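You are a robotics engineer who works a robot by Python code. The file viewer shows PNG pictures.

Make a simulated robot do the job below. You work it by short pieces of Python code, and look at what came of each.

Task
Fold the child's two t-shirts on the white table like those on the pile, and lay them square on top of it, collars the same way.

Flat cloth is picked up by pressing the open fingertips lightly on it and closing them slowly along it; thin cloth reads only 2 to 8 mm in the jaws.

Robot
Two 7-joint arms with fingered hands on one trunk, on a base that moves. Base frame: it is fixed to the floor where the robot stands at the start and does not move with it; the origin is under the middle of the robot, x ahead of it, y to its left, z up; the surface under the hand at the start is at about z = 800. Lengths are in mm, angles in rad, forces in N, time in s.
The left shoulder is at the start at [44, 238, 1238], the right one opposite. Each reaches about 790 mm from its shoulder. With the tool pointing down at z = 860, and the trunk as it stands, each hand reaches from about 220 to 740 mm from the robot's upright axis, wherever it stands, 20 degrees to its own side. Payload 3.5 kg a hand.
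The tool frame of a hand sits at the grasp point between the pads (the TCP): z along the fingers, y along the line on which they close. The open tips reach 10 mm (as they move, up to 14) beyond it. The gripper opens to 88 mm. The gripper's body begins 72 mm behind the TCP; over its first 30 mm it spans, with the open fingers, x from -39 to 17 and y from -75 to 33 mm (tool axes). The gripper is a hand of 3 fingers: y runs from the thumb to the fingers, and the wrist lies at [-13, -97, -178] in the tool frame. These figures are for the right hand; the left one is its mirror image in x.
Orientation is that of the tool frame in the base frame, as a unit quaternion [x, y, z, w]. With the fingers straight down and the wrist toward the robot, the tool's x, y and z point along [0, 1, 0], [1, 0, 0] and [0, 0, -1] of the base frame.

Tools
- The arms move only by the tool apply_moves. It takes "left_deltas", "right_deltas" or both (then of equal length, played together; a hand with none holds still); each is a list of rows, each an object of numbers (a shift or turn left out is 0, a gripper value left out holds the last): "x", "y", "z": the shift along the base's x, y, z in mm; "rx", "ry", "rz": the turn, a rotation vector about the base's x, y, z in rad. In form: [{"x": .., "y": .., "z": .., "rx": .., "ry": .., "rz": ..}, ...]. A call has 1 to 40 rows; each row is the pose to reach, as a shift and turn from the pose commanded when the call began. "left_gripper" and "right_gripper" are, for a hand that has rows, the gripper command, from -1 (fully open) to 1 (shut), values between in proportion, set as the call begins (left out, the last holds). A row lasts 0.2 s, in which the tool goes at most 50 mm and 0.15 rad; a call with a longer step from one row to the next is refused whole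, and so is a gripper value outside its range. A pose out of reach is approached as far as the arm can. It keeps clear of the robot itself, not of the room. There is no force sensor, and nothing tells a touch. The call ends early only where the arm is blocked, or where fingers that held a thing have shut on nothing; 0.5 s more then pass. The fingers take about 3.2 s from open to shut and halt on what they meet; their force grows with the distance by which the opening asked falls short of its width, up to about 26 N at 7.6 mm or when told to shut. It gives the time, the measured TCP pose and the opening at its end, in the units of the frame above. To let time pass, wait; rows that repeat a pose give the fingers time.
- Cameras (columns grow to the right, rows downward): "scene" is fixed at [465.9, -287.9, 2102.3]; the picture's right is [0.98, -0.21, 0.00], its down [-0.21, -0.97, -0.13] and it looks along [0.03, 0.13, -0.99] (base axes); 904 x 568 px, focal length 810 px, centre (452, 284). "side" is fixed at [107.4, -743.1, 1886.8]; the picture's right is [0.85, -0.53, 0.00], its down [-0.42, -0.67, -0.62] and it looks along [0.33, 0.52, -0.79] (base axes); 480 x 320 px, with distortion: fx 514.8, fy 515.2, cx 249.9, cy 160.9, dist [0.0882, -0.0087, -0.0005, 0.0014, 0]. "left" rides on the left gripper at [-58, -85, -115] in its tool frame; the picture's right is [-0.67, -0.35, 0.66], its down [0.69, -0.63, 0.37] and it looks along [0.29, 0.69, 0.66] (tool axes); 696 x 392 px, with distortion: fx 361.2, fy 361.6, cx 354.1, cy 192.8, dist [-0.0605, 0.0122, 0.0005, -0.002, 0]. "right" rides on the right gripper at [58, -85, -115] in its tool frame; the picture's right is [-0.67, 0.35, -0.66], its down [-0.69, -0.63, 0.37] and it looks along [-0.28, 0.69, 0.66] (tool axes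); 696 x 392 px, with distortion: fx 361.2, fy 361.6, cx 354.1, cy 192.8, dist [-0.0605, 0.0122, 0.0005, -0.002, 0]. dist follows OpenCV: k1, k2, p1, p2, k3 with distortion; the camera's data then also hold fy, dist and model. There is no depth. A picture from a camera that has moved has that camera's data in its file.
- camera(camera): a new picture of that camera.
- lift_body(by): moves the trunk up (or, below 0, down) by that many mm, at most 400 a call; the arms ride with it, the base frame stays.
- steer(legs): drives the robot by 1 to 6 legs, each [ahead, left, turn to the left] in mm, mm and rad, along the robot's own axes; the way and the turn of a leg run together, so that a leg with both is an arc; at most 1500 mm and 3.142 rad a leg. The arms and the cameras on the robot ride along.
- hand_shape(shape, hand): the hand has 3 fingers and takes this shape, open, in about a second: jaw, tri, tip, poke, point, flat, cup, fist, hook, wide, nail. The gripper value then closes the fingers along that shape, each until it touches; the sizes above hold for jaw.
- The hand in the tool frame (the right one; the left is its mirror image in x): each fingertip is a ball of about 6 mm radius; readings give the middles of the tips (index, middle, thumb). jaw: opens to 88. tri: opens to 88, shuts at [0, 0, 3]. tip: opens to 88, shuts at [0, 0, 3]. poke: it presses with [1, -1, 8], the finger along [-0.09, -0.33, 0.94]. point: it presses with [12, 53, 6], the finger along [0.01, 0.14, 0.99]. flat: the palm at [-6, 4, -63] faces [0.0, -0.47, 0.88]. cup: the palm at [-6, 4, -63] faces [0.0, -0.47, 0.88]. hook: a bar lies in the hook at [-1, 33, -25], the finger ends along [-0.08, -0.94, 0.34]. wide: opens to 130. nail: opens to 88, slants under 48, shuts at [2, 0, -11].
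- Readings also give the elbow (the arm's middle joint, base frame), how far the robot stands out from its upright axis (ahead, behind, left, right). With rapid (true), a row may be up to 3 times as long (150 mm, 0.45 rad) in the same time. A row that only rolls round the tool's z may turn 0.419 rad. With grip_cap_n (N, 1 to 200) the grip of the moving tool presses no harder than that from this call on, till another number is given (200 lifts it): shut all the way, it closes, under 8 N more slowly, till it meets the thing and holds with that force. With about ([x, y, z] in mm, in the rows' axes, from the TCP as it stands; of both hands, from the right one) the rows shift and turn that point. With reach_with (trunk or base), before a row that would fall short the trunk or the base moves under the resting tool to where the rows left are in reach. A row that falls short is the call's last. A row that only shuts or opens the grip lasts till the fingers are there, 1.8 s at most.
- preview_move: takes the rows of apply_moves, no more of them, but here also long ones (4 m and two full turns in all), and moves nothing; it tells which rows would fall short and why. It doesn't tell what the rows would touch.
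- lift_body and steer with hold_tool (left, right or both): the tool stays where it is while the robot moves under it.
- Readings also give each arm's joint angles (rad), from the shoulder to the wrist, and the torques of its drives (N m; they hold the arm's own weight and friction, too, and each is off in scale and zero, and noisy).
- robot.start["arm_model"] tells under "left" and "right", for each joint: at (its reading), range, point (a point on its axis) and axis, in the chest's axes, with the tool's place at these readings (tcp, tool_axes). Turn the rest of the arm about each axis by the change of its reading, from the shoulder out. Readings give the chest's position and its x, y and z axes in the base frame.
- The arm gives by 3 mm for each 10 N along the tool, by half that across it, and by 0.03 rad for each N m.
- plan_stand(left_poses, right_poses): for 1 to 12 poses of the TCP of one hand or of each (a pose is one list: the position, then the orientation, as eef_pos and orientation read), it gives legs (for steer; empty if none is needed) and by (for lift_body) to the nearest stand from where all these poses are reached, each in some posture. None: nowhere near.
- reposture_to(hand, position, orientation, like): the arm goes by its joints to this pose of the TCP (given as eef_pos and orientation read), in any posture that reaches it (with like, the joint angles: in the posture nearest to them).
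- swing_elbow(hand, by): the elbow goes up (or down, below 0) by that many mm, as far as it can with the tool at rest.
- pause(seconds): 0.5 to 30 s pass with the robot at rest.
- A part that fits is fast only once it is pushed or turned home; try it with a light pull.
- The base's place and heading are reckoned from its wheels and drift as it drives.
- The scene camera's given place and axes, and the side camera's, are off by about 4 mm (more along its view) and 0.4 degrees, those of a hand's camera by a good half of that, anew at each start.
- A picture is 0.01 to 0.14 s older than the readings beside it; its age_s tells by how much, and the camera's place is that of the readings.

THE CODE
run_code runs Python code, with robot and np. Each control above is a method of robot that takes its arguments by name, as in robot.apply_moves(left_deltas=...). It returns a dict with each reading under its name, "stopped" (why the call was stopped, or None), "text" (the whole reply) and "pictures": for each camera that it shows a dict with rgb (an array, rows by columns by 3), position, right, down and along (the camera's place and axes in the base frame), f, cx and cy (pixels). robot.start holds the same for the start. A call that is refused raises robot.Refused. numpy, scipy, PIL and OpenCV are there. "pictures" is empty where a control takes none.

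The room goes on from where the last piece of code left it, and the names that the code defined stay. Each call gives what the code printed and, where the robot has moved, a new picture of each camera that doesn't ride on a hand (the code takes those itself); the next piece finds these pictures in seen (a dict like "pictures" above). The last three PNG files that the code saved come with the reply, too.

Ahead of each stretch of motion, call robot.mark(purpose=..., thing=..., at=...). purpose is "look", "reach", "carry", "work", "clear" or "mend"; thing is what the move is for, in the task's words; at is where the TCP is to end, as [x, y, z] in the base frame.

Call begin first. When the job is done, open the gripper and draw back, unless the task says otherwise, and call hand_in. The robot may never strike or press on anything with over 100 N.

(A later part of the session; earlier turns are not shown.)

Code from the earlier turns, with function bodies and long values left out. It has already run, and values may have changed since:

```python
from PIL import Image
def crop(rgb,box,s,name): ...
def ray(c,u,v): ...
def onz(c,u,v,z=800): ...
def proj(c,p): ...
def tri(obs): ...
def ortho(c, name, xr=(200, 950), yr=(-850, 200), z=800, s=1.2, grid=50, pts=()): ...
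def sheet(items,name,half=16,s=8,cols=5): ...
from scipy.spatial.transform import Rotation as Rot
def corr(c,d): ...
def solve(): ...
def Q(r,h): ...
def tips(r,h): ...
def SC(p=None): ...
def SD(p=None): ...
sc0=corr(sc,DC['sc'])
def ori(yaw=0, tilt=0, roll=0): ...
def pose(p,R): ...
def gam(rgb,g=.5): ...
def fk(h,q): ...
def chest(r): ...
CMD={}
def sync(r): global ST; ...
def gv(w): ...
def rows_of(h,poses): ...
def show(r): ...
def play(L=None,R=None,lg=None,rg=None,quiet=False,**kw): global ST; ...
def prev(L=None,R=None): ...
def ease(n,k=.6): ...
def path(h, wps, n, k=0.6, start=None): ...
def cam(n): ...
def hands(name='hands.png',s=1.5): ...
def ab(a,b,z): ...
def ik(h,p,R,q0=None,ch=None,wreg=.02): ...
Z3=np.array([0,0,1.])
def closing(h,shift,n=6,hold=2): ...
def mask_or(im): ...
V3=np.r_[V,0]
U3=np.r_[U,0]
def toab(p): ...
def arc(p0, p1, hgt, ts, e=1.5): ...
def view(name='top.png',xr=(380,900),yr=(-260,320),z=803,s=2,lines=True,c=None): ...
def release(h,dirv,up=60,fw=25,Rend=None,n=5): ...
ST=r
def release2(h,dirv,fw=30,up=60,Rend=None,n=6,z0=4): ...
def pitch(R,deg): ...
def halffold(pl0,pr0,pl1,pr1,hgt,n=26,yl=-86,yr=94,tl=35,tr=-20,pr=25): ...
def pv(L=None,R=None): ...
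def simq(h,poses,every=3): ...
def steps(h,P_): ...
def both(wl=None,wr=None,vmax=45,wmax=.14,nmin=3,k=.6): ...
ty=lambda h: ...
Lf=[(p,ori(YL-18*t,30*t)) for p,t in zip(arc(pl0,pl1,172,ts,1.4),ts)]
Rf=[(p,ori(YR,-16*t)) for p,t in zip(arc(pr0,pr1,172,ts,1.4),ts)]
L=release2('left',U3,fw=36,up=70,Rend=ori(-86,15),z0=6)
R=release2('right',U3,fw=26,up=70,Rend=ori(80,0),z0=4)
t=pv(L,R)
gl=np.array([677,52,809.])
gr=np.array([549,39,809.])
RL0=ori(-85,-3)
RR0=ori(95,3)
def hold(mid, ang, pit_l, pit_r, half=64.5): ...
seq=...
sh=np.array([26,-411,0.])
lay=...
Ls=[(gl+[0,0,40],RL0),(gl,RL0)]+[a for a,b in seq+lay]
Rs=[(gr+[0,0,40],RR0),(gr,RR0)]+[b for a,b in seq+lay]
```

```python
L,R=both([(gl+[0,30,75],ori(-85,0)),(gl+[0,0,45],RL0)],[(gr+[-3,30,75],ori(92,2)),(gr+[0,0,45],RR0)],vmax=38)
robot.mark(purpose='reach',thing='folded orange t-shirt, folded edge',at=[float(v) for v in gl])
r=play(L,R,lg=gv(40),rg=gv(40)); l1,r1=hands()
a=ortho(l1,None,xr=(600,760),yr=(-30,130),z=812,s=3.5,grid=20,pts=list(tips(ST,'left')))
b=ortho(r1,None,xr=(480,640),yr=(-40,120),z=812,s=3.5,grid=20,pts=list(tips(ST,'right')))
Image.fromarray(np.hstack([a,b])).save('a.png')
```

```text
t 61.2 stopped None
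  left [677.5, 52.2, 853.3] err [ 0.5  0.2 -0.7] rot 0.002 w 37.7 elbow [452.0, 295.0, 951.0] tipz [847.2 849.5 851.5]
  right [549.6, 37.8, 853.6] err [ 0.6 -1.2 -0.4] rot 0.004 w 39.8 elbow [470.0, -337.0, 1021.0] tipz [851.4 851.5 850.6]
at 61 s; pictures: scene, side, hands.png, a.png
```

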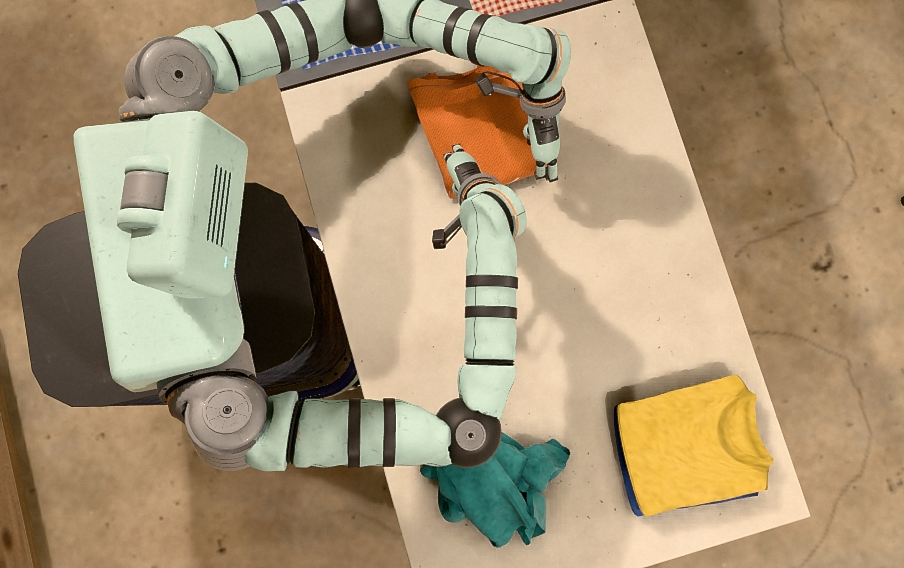

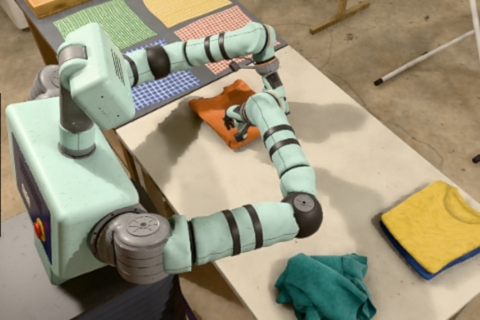

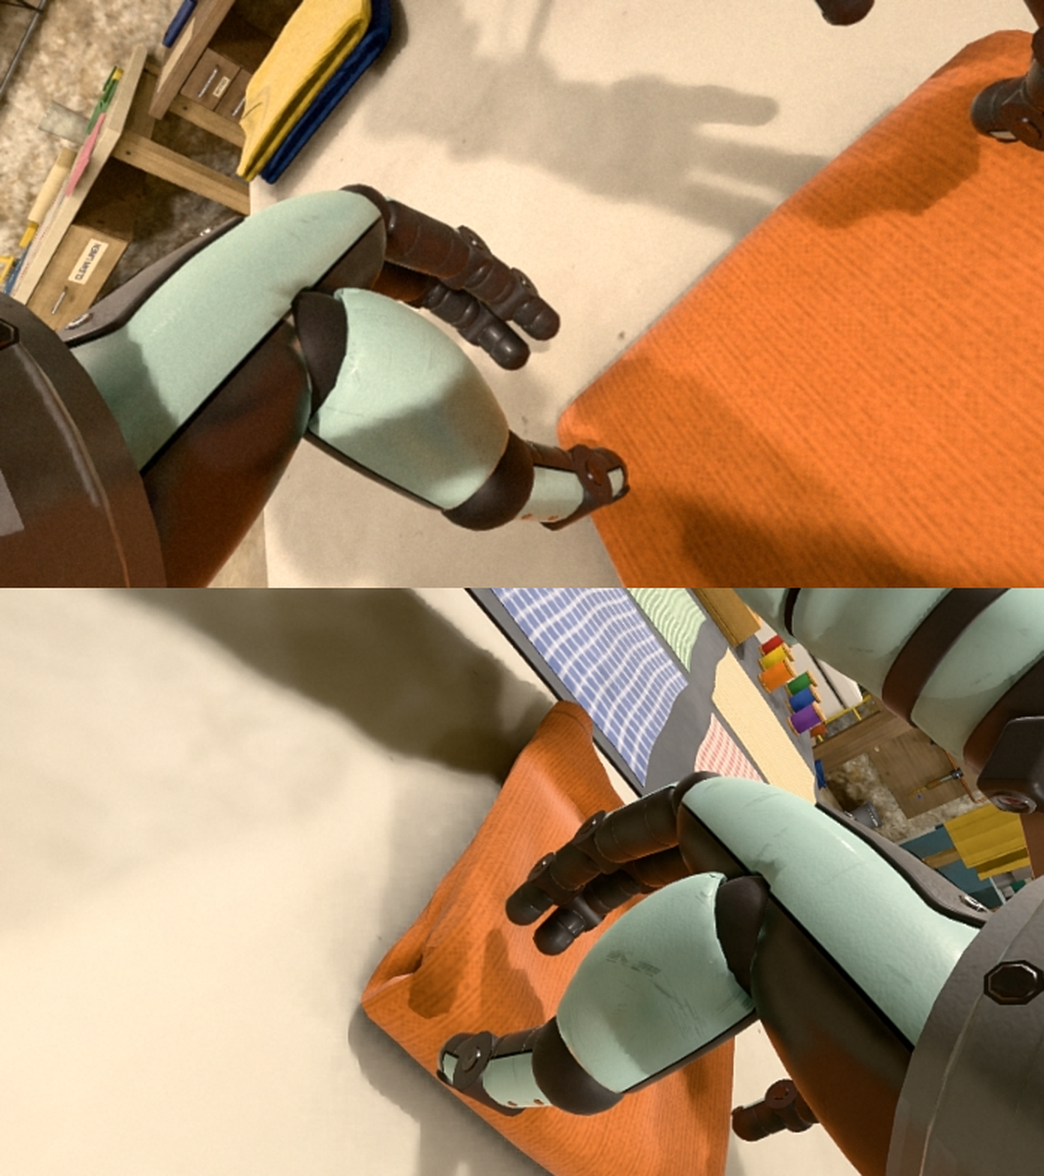

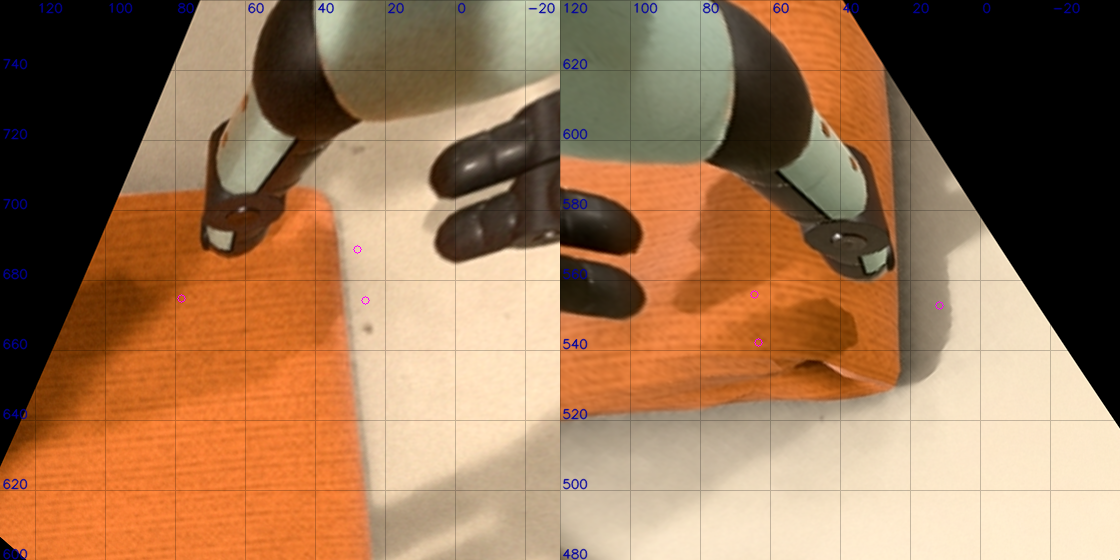

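```python
gl=np.array([678,49.5,809.]); gr=np.array([548,38,809.])
r=play(path('left',[(gl,RL0)],5),path('right',[(gr,RR0)],5))
flat=lambda v: np.r_[v[:2],0]
r=play(closing('left',-15*flat(ty('left'))+1*Z3,n=4,hold=5),closing('right',20*flat(ty('right'))+1*Z3,n=5,hold=4),lg=1,rg=1)
for h in('left','right'): print(r[h+'_fingertips'])
l2,r2=hands()
```

```text
t 62.7 stopped None
  left [678.0, 48.9, 813.6] err [ 0.  -0.6  4.6] rot 0.006 w 39.3 elbow [446.0, 288.0, 931.0] tipz [807.3 809.7 812.6]
  right [547.7, 37.2, 813.6] err [-0.3 -0.8  4.6] rot 0.009 w 40.3 elbow [465.0, -337.0, 991.9] tipz [812.5 812.1 810.3]
t 65.0 stopped None
  left [676.3, 64.1, 814.6] err [-0.4 -0.3  4.6] rot 0.003 w 0.5 elbow [442.0, 300.0, 930.0] tipz [810.6 811.7 812.7]
  right [546.3, 56.6, 814.9] err [ 0.  -1.3  4.9] rot 0.004 w 0.0 elbow [470.0, -319.0, 994.0] tipz [812.3 813.4 811.1]
[[-5.2, 2.2, 3.9], [8.6, 1.8, 2.8], [1.3, -15.2, 2.7]]
[[4.6, 1.4, 2.7], [-10.3, 1.8, 1.6], [-1.6, -14.4, 3.1]]
at 65 s; pictures: scene, side, hands.png
```

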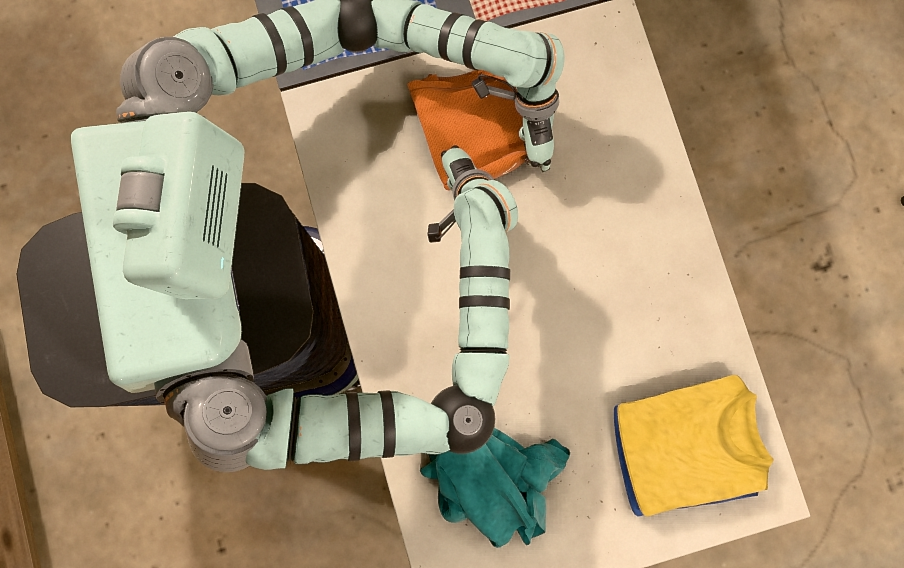

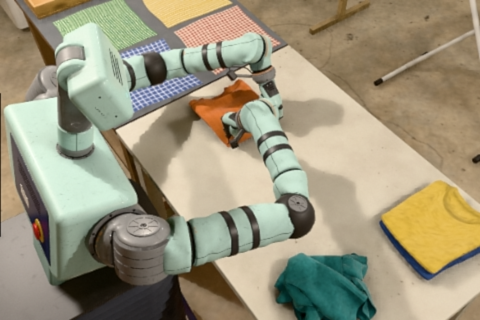

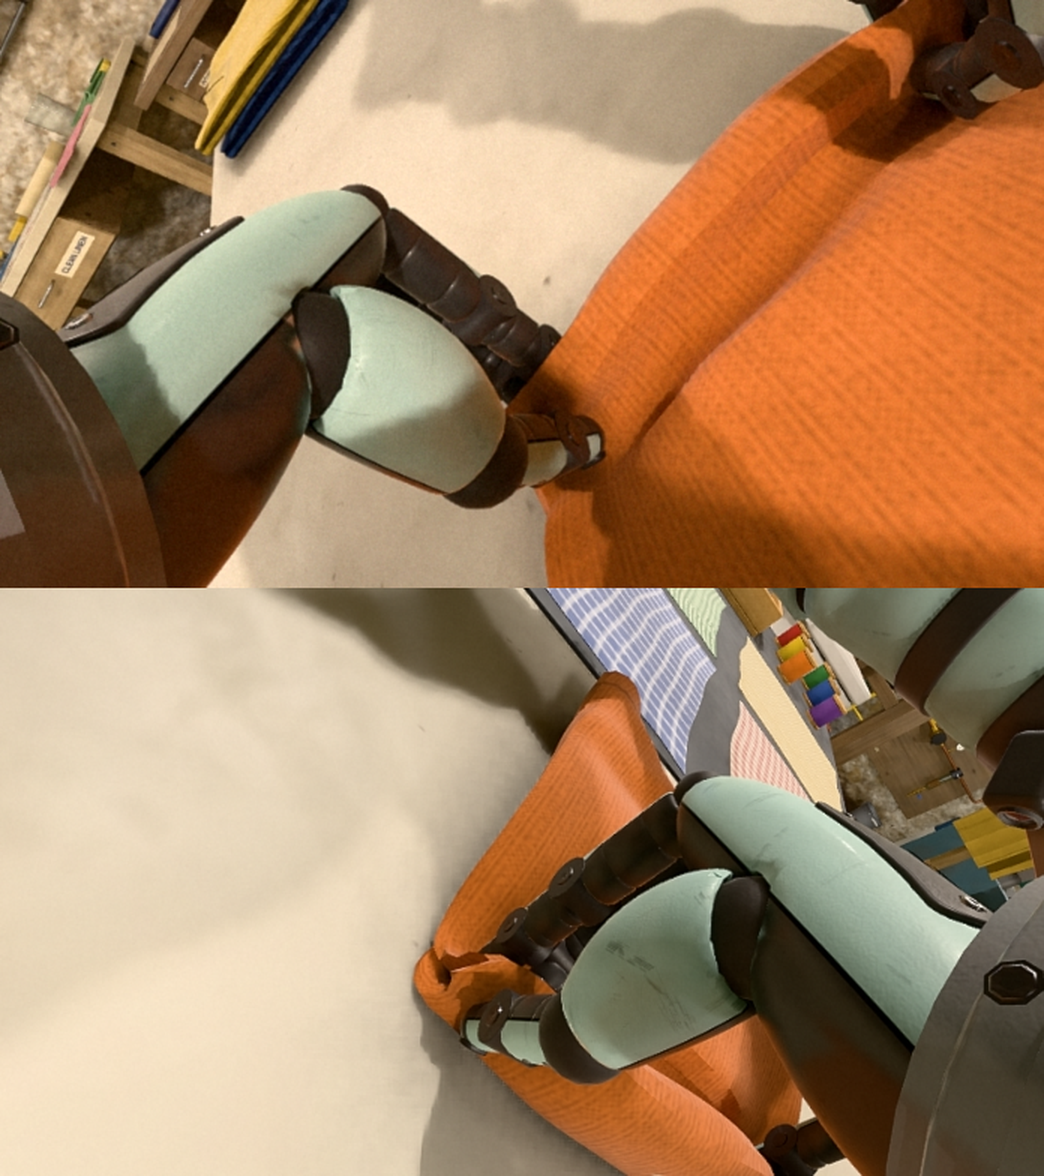

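```python
pl0,pr0=CMD['left'][0].copy(),CMD['right'][0].copy(); print(pl0,pr0)
def pair(mid,ang,a,b,half=65.5,skew=0):
    Rz=Rot.from_euler('z',ang,degrees=True); e=Rz.apply([np.cos(np.radians(3+skew)),np.sin(np.radians(3+skew)),0])
    mid=np.array(mid,float)
    return (mid+half*e,ori(-85+ang,a)),(mid-half*e,ori(95+ang,-b))
W=[pair((609,82,870),0,0,0),pair((608,115,960),0,3,3),pair((610,122,1030),0,6,6),pair((614,105,1075),0,10,10)]
L,R=both([a for a,b in W],[b for a,b in W],vmax=24)
t=pv(L,R); print(len(L),t)
if 'every row' in t:
    robot.mark(purpose='carry',thing='folded orange t-shirt to the pile',at=[735,-374,868])
    r=play(L,R); l2,r2=hands(); sdn=cam('side'); crop(sdn['rgb'],(140,0,340,180),5,'a.png')
```

```text
[676.69445552  64.42244172 810.        ] [546.25927402  57.89658896 810.        ]
16 every row is in reach
t 69.8 stopped None
  left [679.4, 109.1, 1075.1] err [-0.   0.7  0.1] rot 0.005 w 0.0 elbow [458.0, 327.0, 1073.0] tipz [1072.4 1071.3 1070.9]
  right [549.2, 102.0, 1075.2] err [0.6 0.4 0.2] rot 0.003 w 0.0 elbow [454.0, -213.0, 1180.0] tipz [1072.6 1072.3 1074.7]
at 70 s; pictures: scene, side, hands.png, a.png
```

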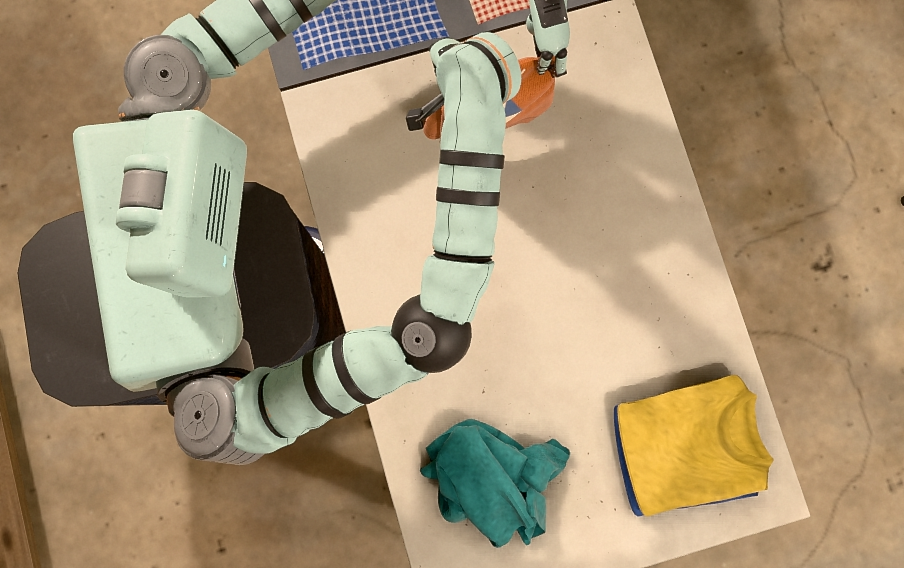

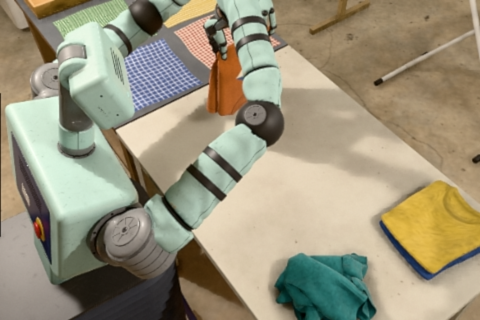

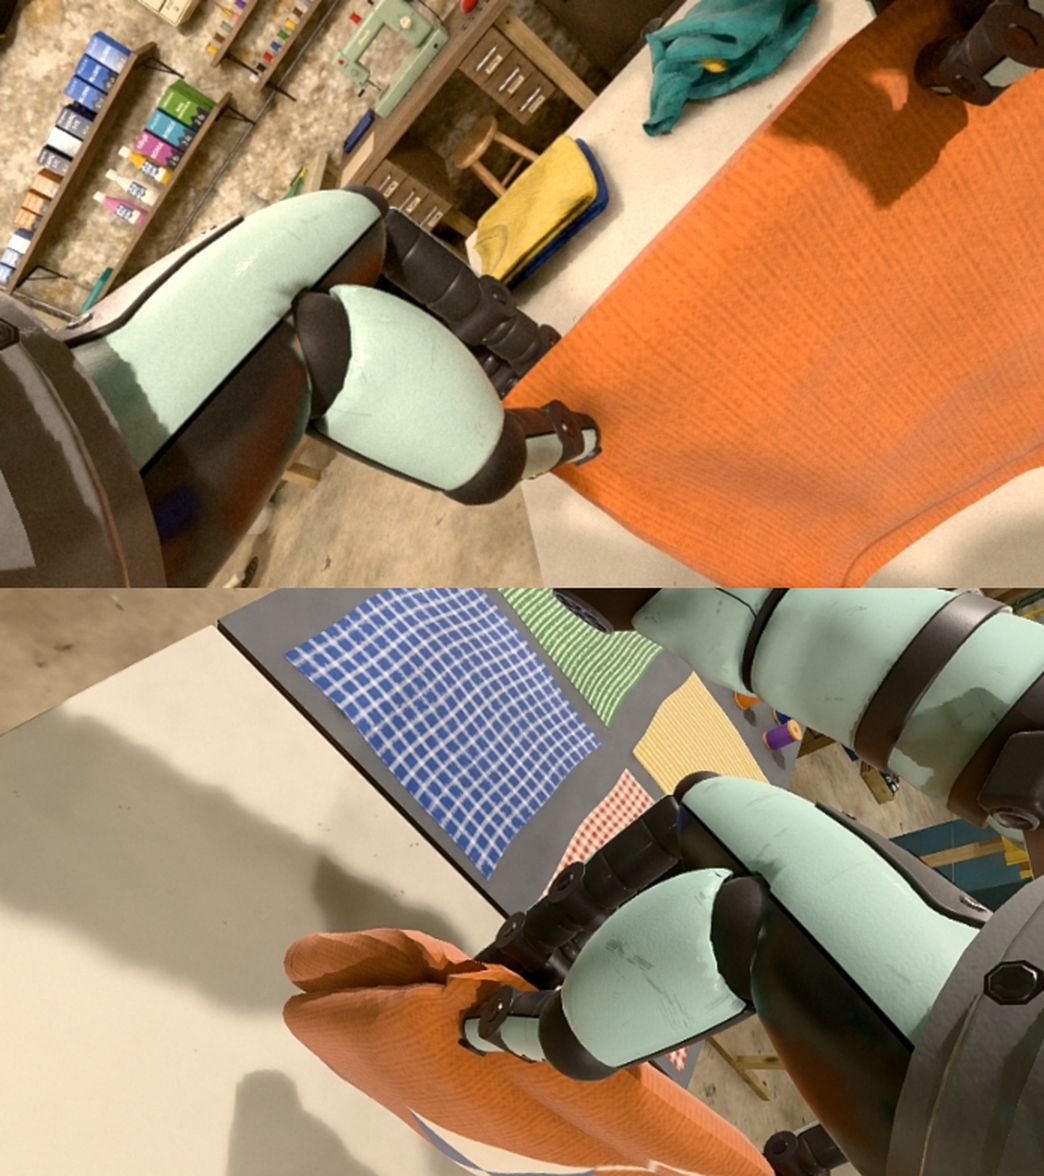

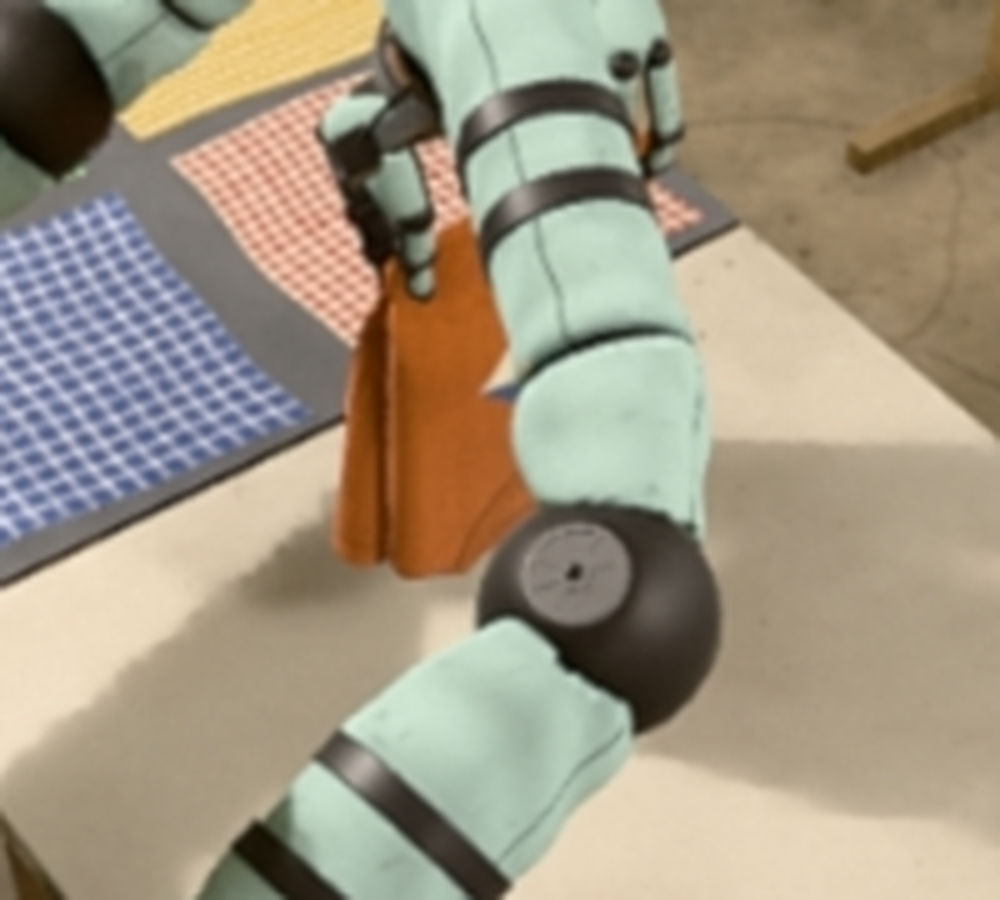

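```python
W=[pair((650,35,1085),42,28,35),pair((725,-29,1085),87,45,62)]
L,R=both([a for a,b in W],[b for a,b in W],vmax=25,wmax=.11)
t=pv(L,R); print(len(L),t)
if 'every row' in t:
    r=play(L,R)
    if r['stopped'] is None:
        r=robot.steer(legs=[[24,-408,0]]); sync(r); show(r); print(r['robot x, y, heading'])
    l2,r2=hands(); sdn=cam('side'); crop(sdn['rgb'],(280,60,480,320),4,'a.png')
```

```text
22 every row is in reach
t 74.7 stopped None
  left [724.9, 35.6, 1085.1] err [-0.1 -0.9  0.1] rot 0.005 w 0.0 elbow [468.1, 275.0, 987.0] tipz [1082.5 1084.2 1075.2]
  right [725.8, -95.8, 1084.4] err [ 0.8 -1.3 -0.6] rot 0.004 w 0.0 elbow [476.0, -295.0, 1108.0] tipz [1083.3 1084.1 1095.2]
t 77.6 stopped None
  left [748.8, -376.6, 1084.5] err [0. 0. 0.] rot 0.0 w 0.0 elbow [493.0, -134.0, 987.0] tipz [1082.2 1083.6 1074. ]
  right [748.5, -507.5, 1084.5] err [0. 0. 0.] rot 0.0 w 0.0 elbow [497.0, -703.0, 1108.0] tipz [1083.4 1084.1 1095.3]
[86.6, -436.1, -0.011]
at 79 s; pictures: scene, side, hands.png, a.png
```

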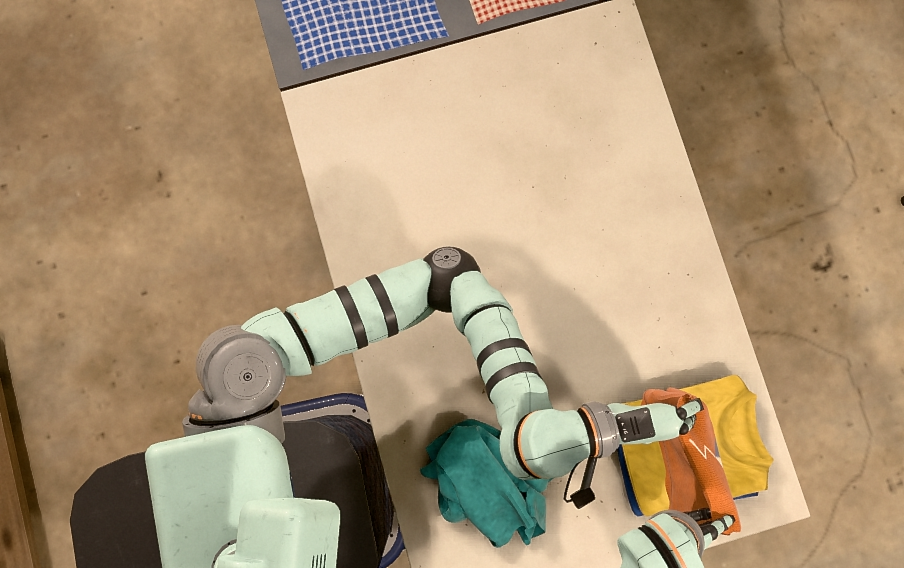

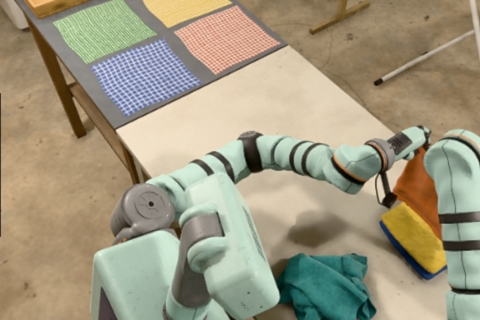

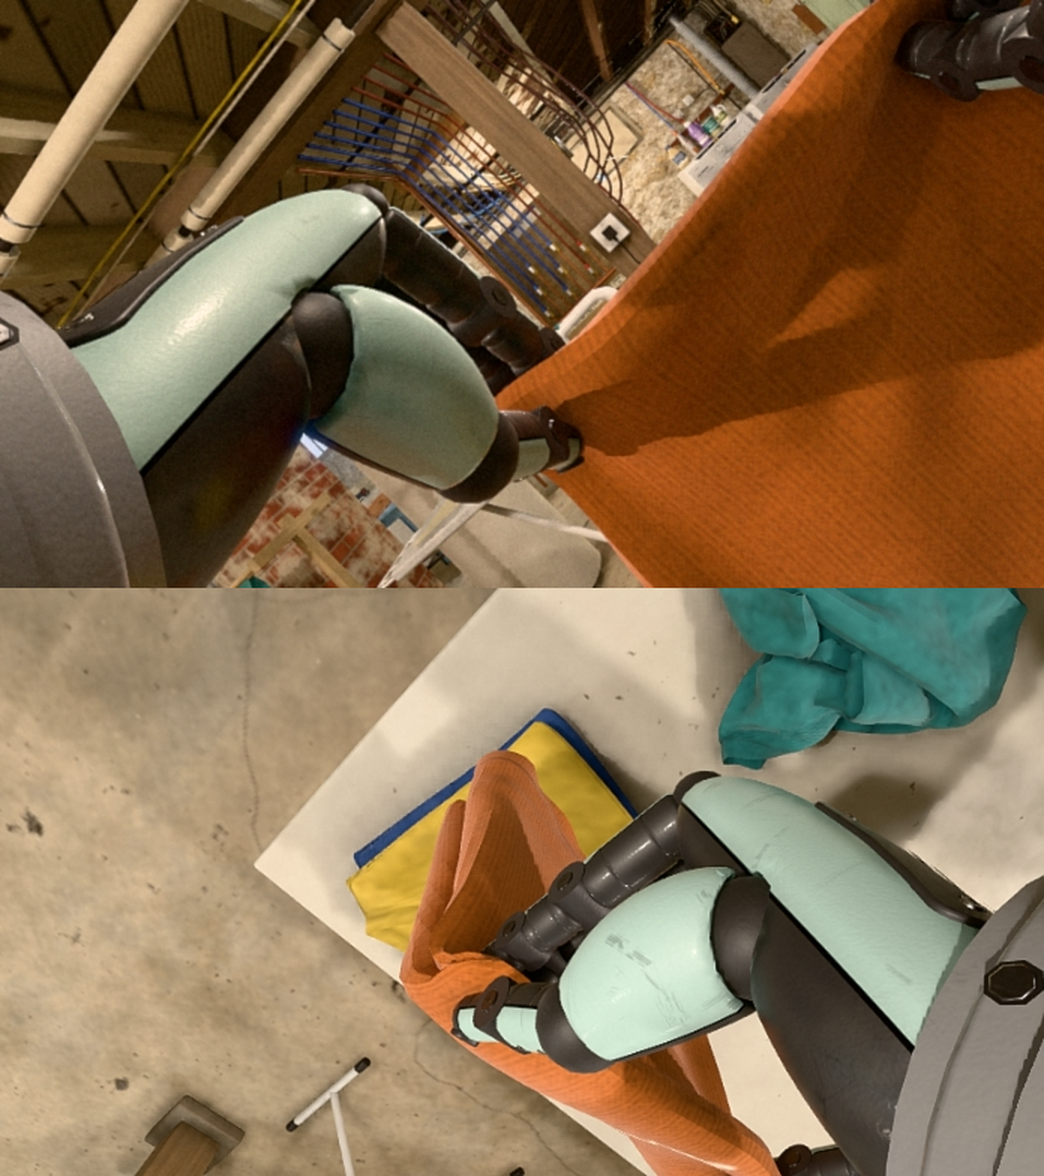

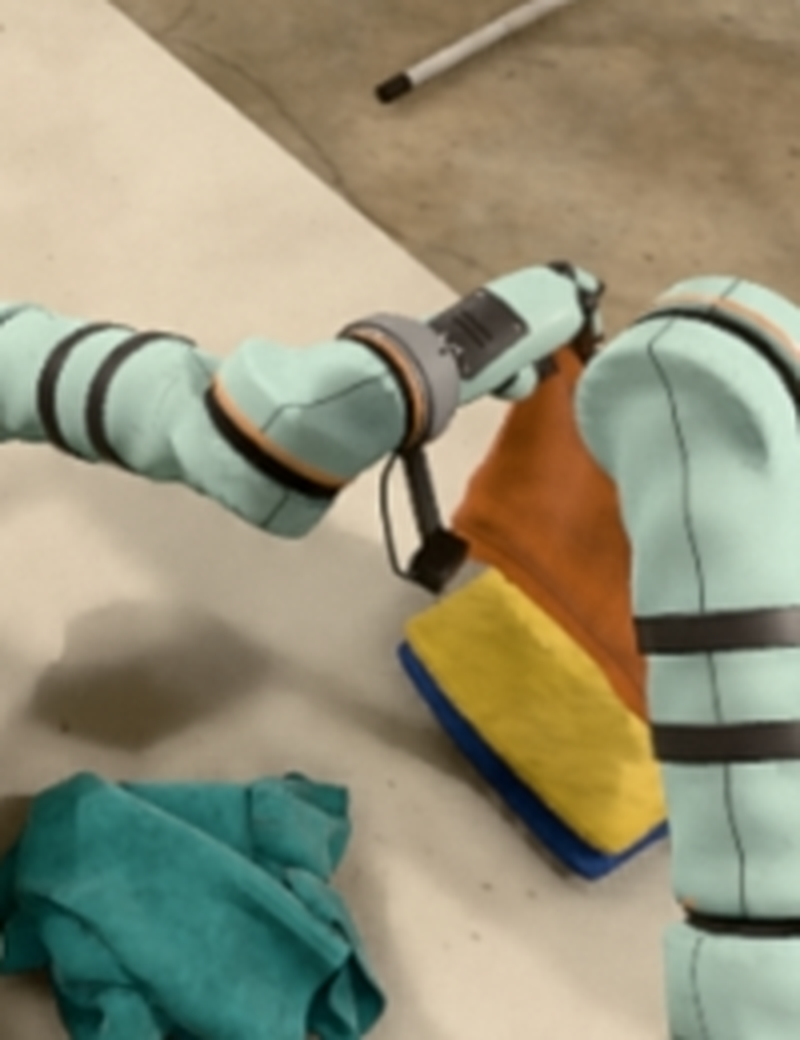

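```python
c=cam('scene')
print('corner',onz(c,808.7,516.7,800),onz(r2,254.5/1.5,863/1.5-392,800))
print('yellow near right',onz(c,645,516,830),onz(r2,535/1.5,722/1.5-392,830))
print('hem L',tri([(c,646,391),(sdn,393,191)]))
print('hem R',tri([(c,684,513),(r2,500/1.5,753/1.5-392)]))
print('shoulder R',tri([(c,700,510),(r2,456/1.5,800/1.5-392)]))
crop(c['rgb'],(590,340,820,568),5,'a.png')
a=ortho(r2,None,xr=(640,1000),yr=(-620,-300),z=830,s=1.8,grid=50)
b=ortho(sc0,None,xr=(640,1000),yr=(-620,-300),z=830,s=1.8,grid=50)
Image.fromarray(np.hstack([a,b])).save('b.png')
Image.fromarray(r2['rgb']).save('teal_r.png')
```

```text
corner [ 969.84964504 -587.72274976  800.        ] [ 966.29157506 -594.22156117  800.        ]
yellow near right [ 715.13697844 -526.7595739   830.        ] [ 715.2199557  -531.13366236  830.        ]
hem L (array([ 747.81224964, -341.2907282 ,  894.50210245]), [array([0.1, 0. ]), array([-0., -0.])])
hem R (array([ 753.49245462, -530.82363203,  867.15295354]), [array([-7.2,  3.8]), array([-6.4, 10.7])])
shoulder R (array([ 788.61591545, -529.75459543,  860.42138641]), [array([-1.7,  0.2]), array([-1.9,  1.6])])
at 79 s; pictures: a.png, b.png, teal_r.png
```

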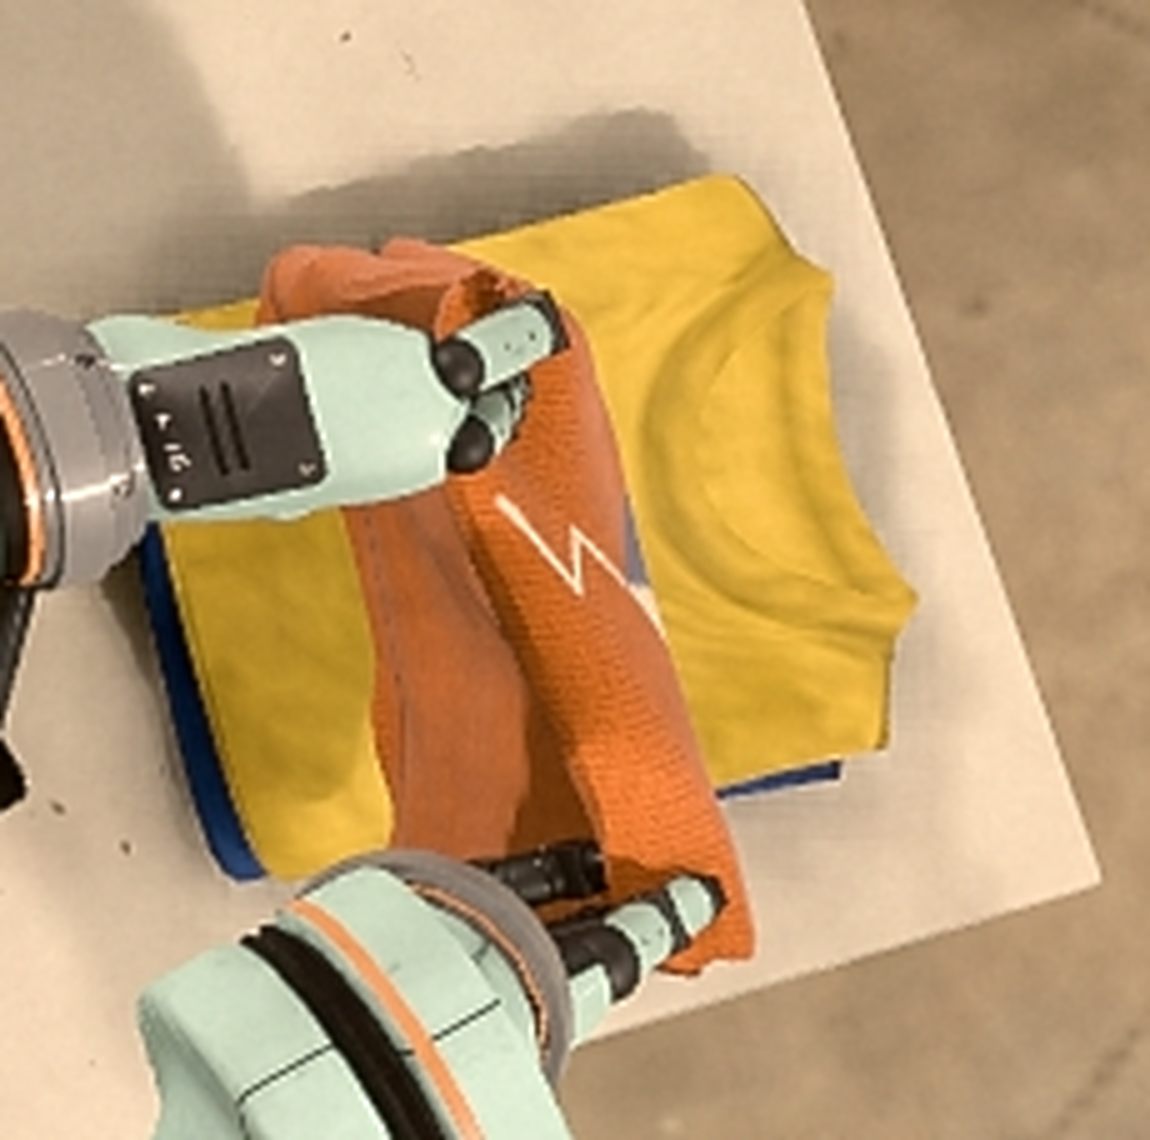

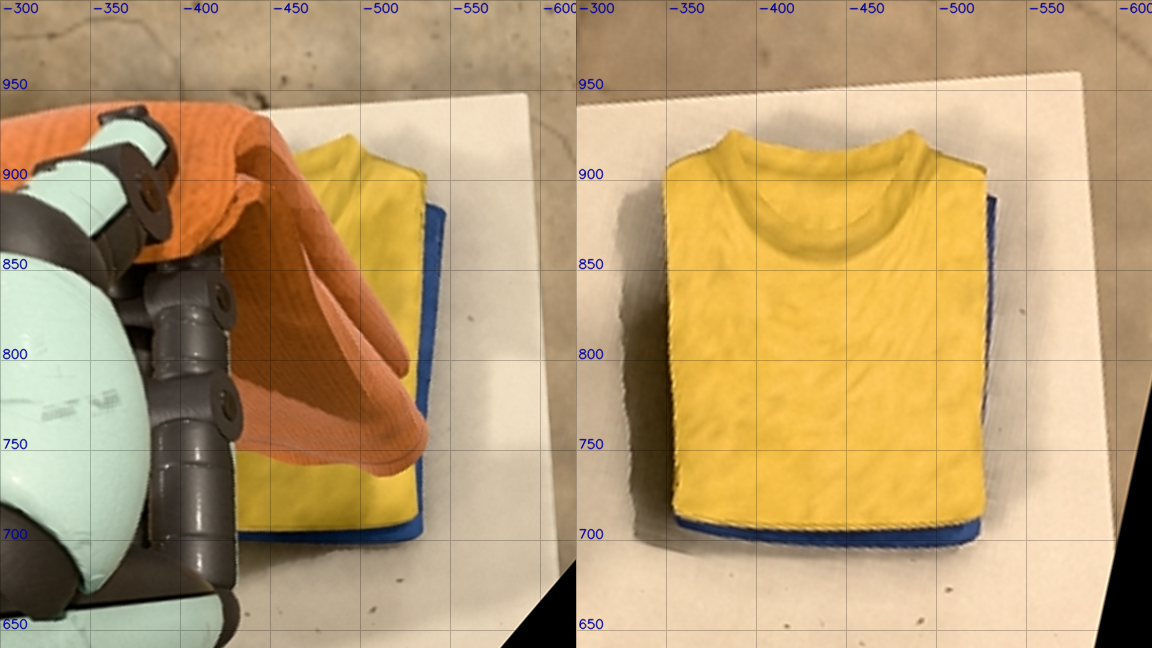

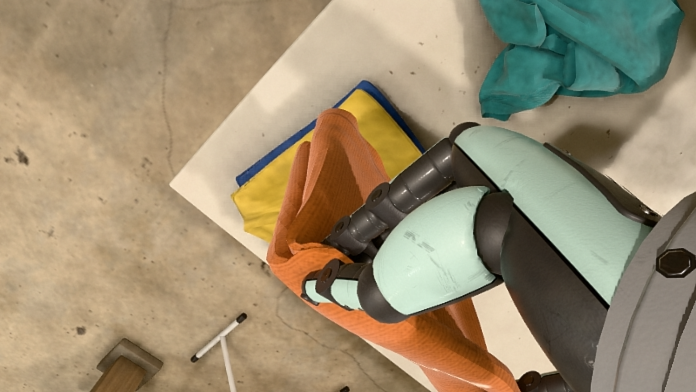

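```python
def pr2(x,z,a,b,y=-443,dx=0,half=65.5):
    return (np.array([x+dx/2,y+half,z]),ori(1,a)),(np.array([x-dx/2,y-half,z]),ori(181,-b))
for x in (920,935,950,965):
    for a,b in ((60,85),(68,98)):
        W=[pr2(830,1085,55,75),pr2(x,1070,a,b),pr2(x,1030,a,b)]
        print(x,a,b,pv([w[0] for w in W],[w[1] for w in W]))
```

```text
920 60 85 every row is in reach
920 68 98 every row is in reach
935 60 85 right hand would fall short: row 2, 3 (row 2: the arm is stretched; short by 16.0 mm and 0.017 rad
935 68 98 every row is in reach
950 60 85 right hand would fall short: row 2, 3 (row 2: the arm is stretched; short by 36.0 mm and 0.052 rad
950 68 98 every row is in reach
965 60 85 right hand would fall short: row 2, 3 (row 2: the arm is stretched; short by 54.0 mm and 0.07 rad
965 68 98 right hand would fall short: row 2, 3 (row 2: the arm is stretched; short by 20.0 mm and 0.052 rad
at 79 s; pictures: scene, side
```

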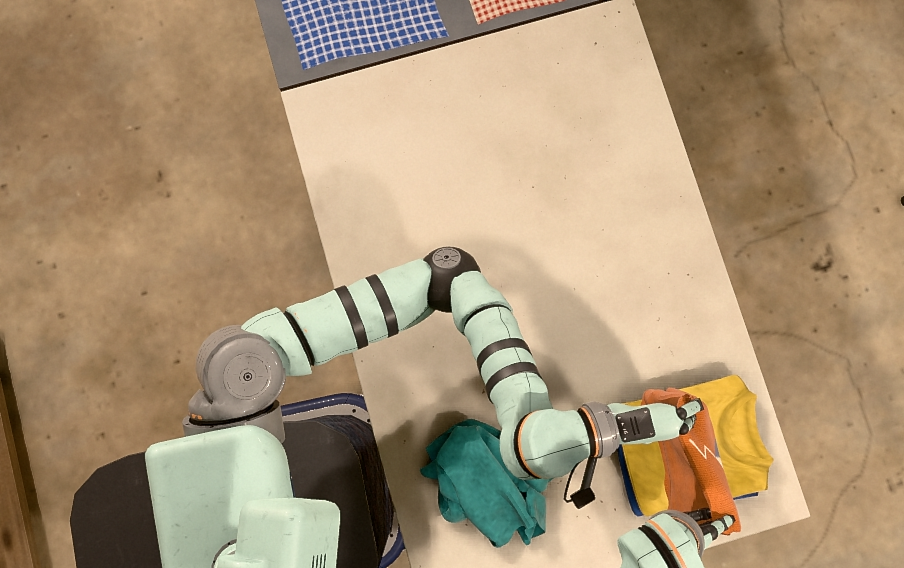

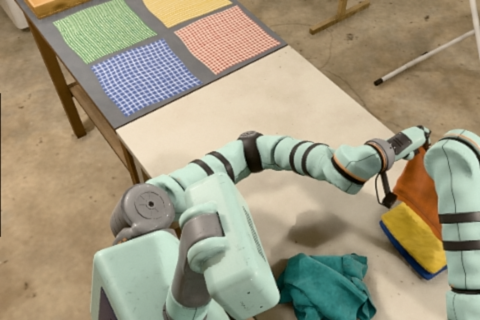

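```python
def pr2(x,z,a,b,y=-443,dx=0,dz=0,half=65.5):
    return (np.array([x+dx/2,y+half,z+dz/2]),ori(1,a)),(np.array([x-dx/2,y-half,z-dz/2]),ori(181,-b))
W=[pr2(840,1083,56,80),pr2(925,1065,65,95,dz=-4),pr2(942,1032,66,97,dz=-8)]
L,R=both([a for a,b in W],[b for a,b in W],vmax=22)
t=pv(L,R); print(len(L),t)
if 'every row' in t:
    r=play(L,R); l2,r2=hands(); c=cam('scene'); crop(c['rgb'],(640,320,904,568),4,'a.png'); sdn=cam('side'); crop(sdn['rgb'],(330,60,480,320),4,'b.png')
```

```text
15 every row is in reach
t 82.7 stopped None
  left [943.0, -377.2, 1027.0] err [ 1.   0.3 -1. ] rot 0.004 w 0.0 elbow [503.0, -199.0, 1001.0] tipz [1025.4 1028.8 1014.7]
  right [943.4, -506.9, 1035.5] err [ 1.4  1.6 -0.5] rot 0.003 w 0.0 elbow [502.0, -633.0, 1060.0] tipz [1036.  1034.8 1049.5]
at 83 s; pictures: scene, side, hands.png, a.png, b.png
```

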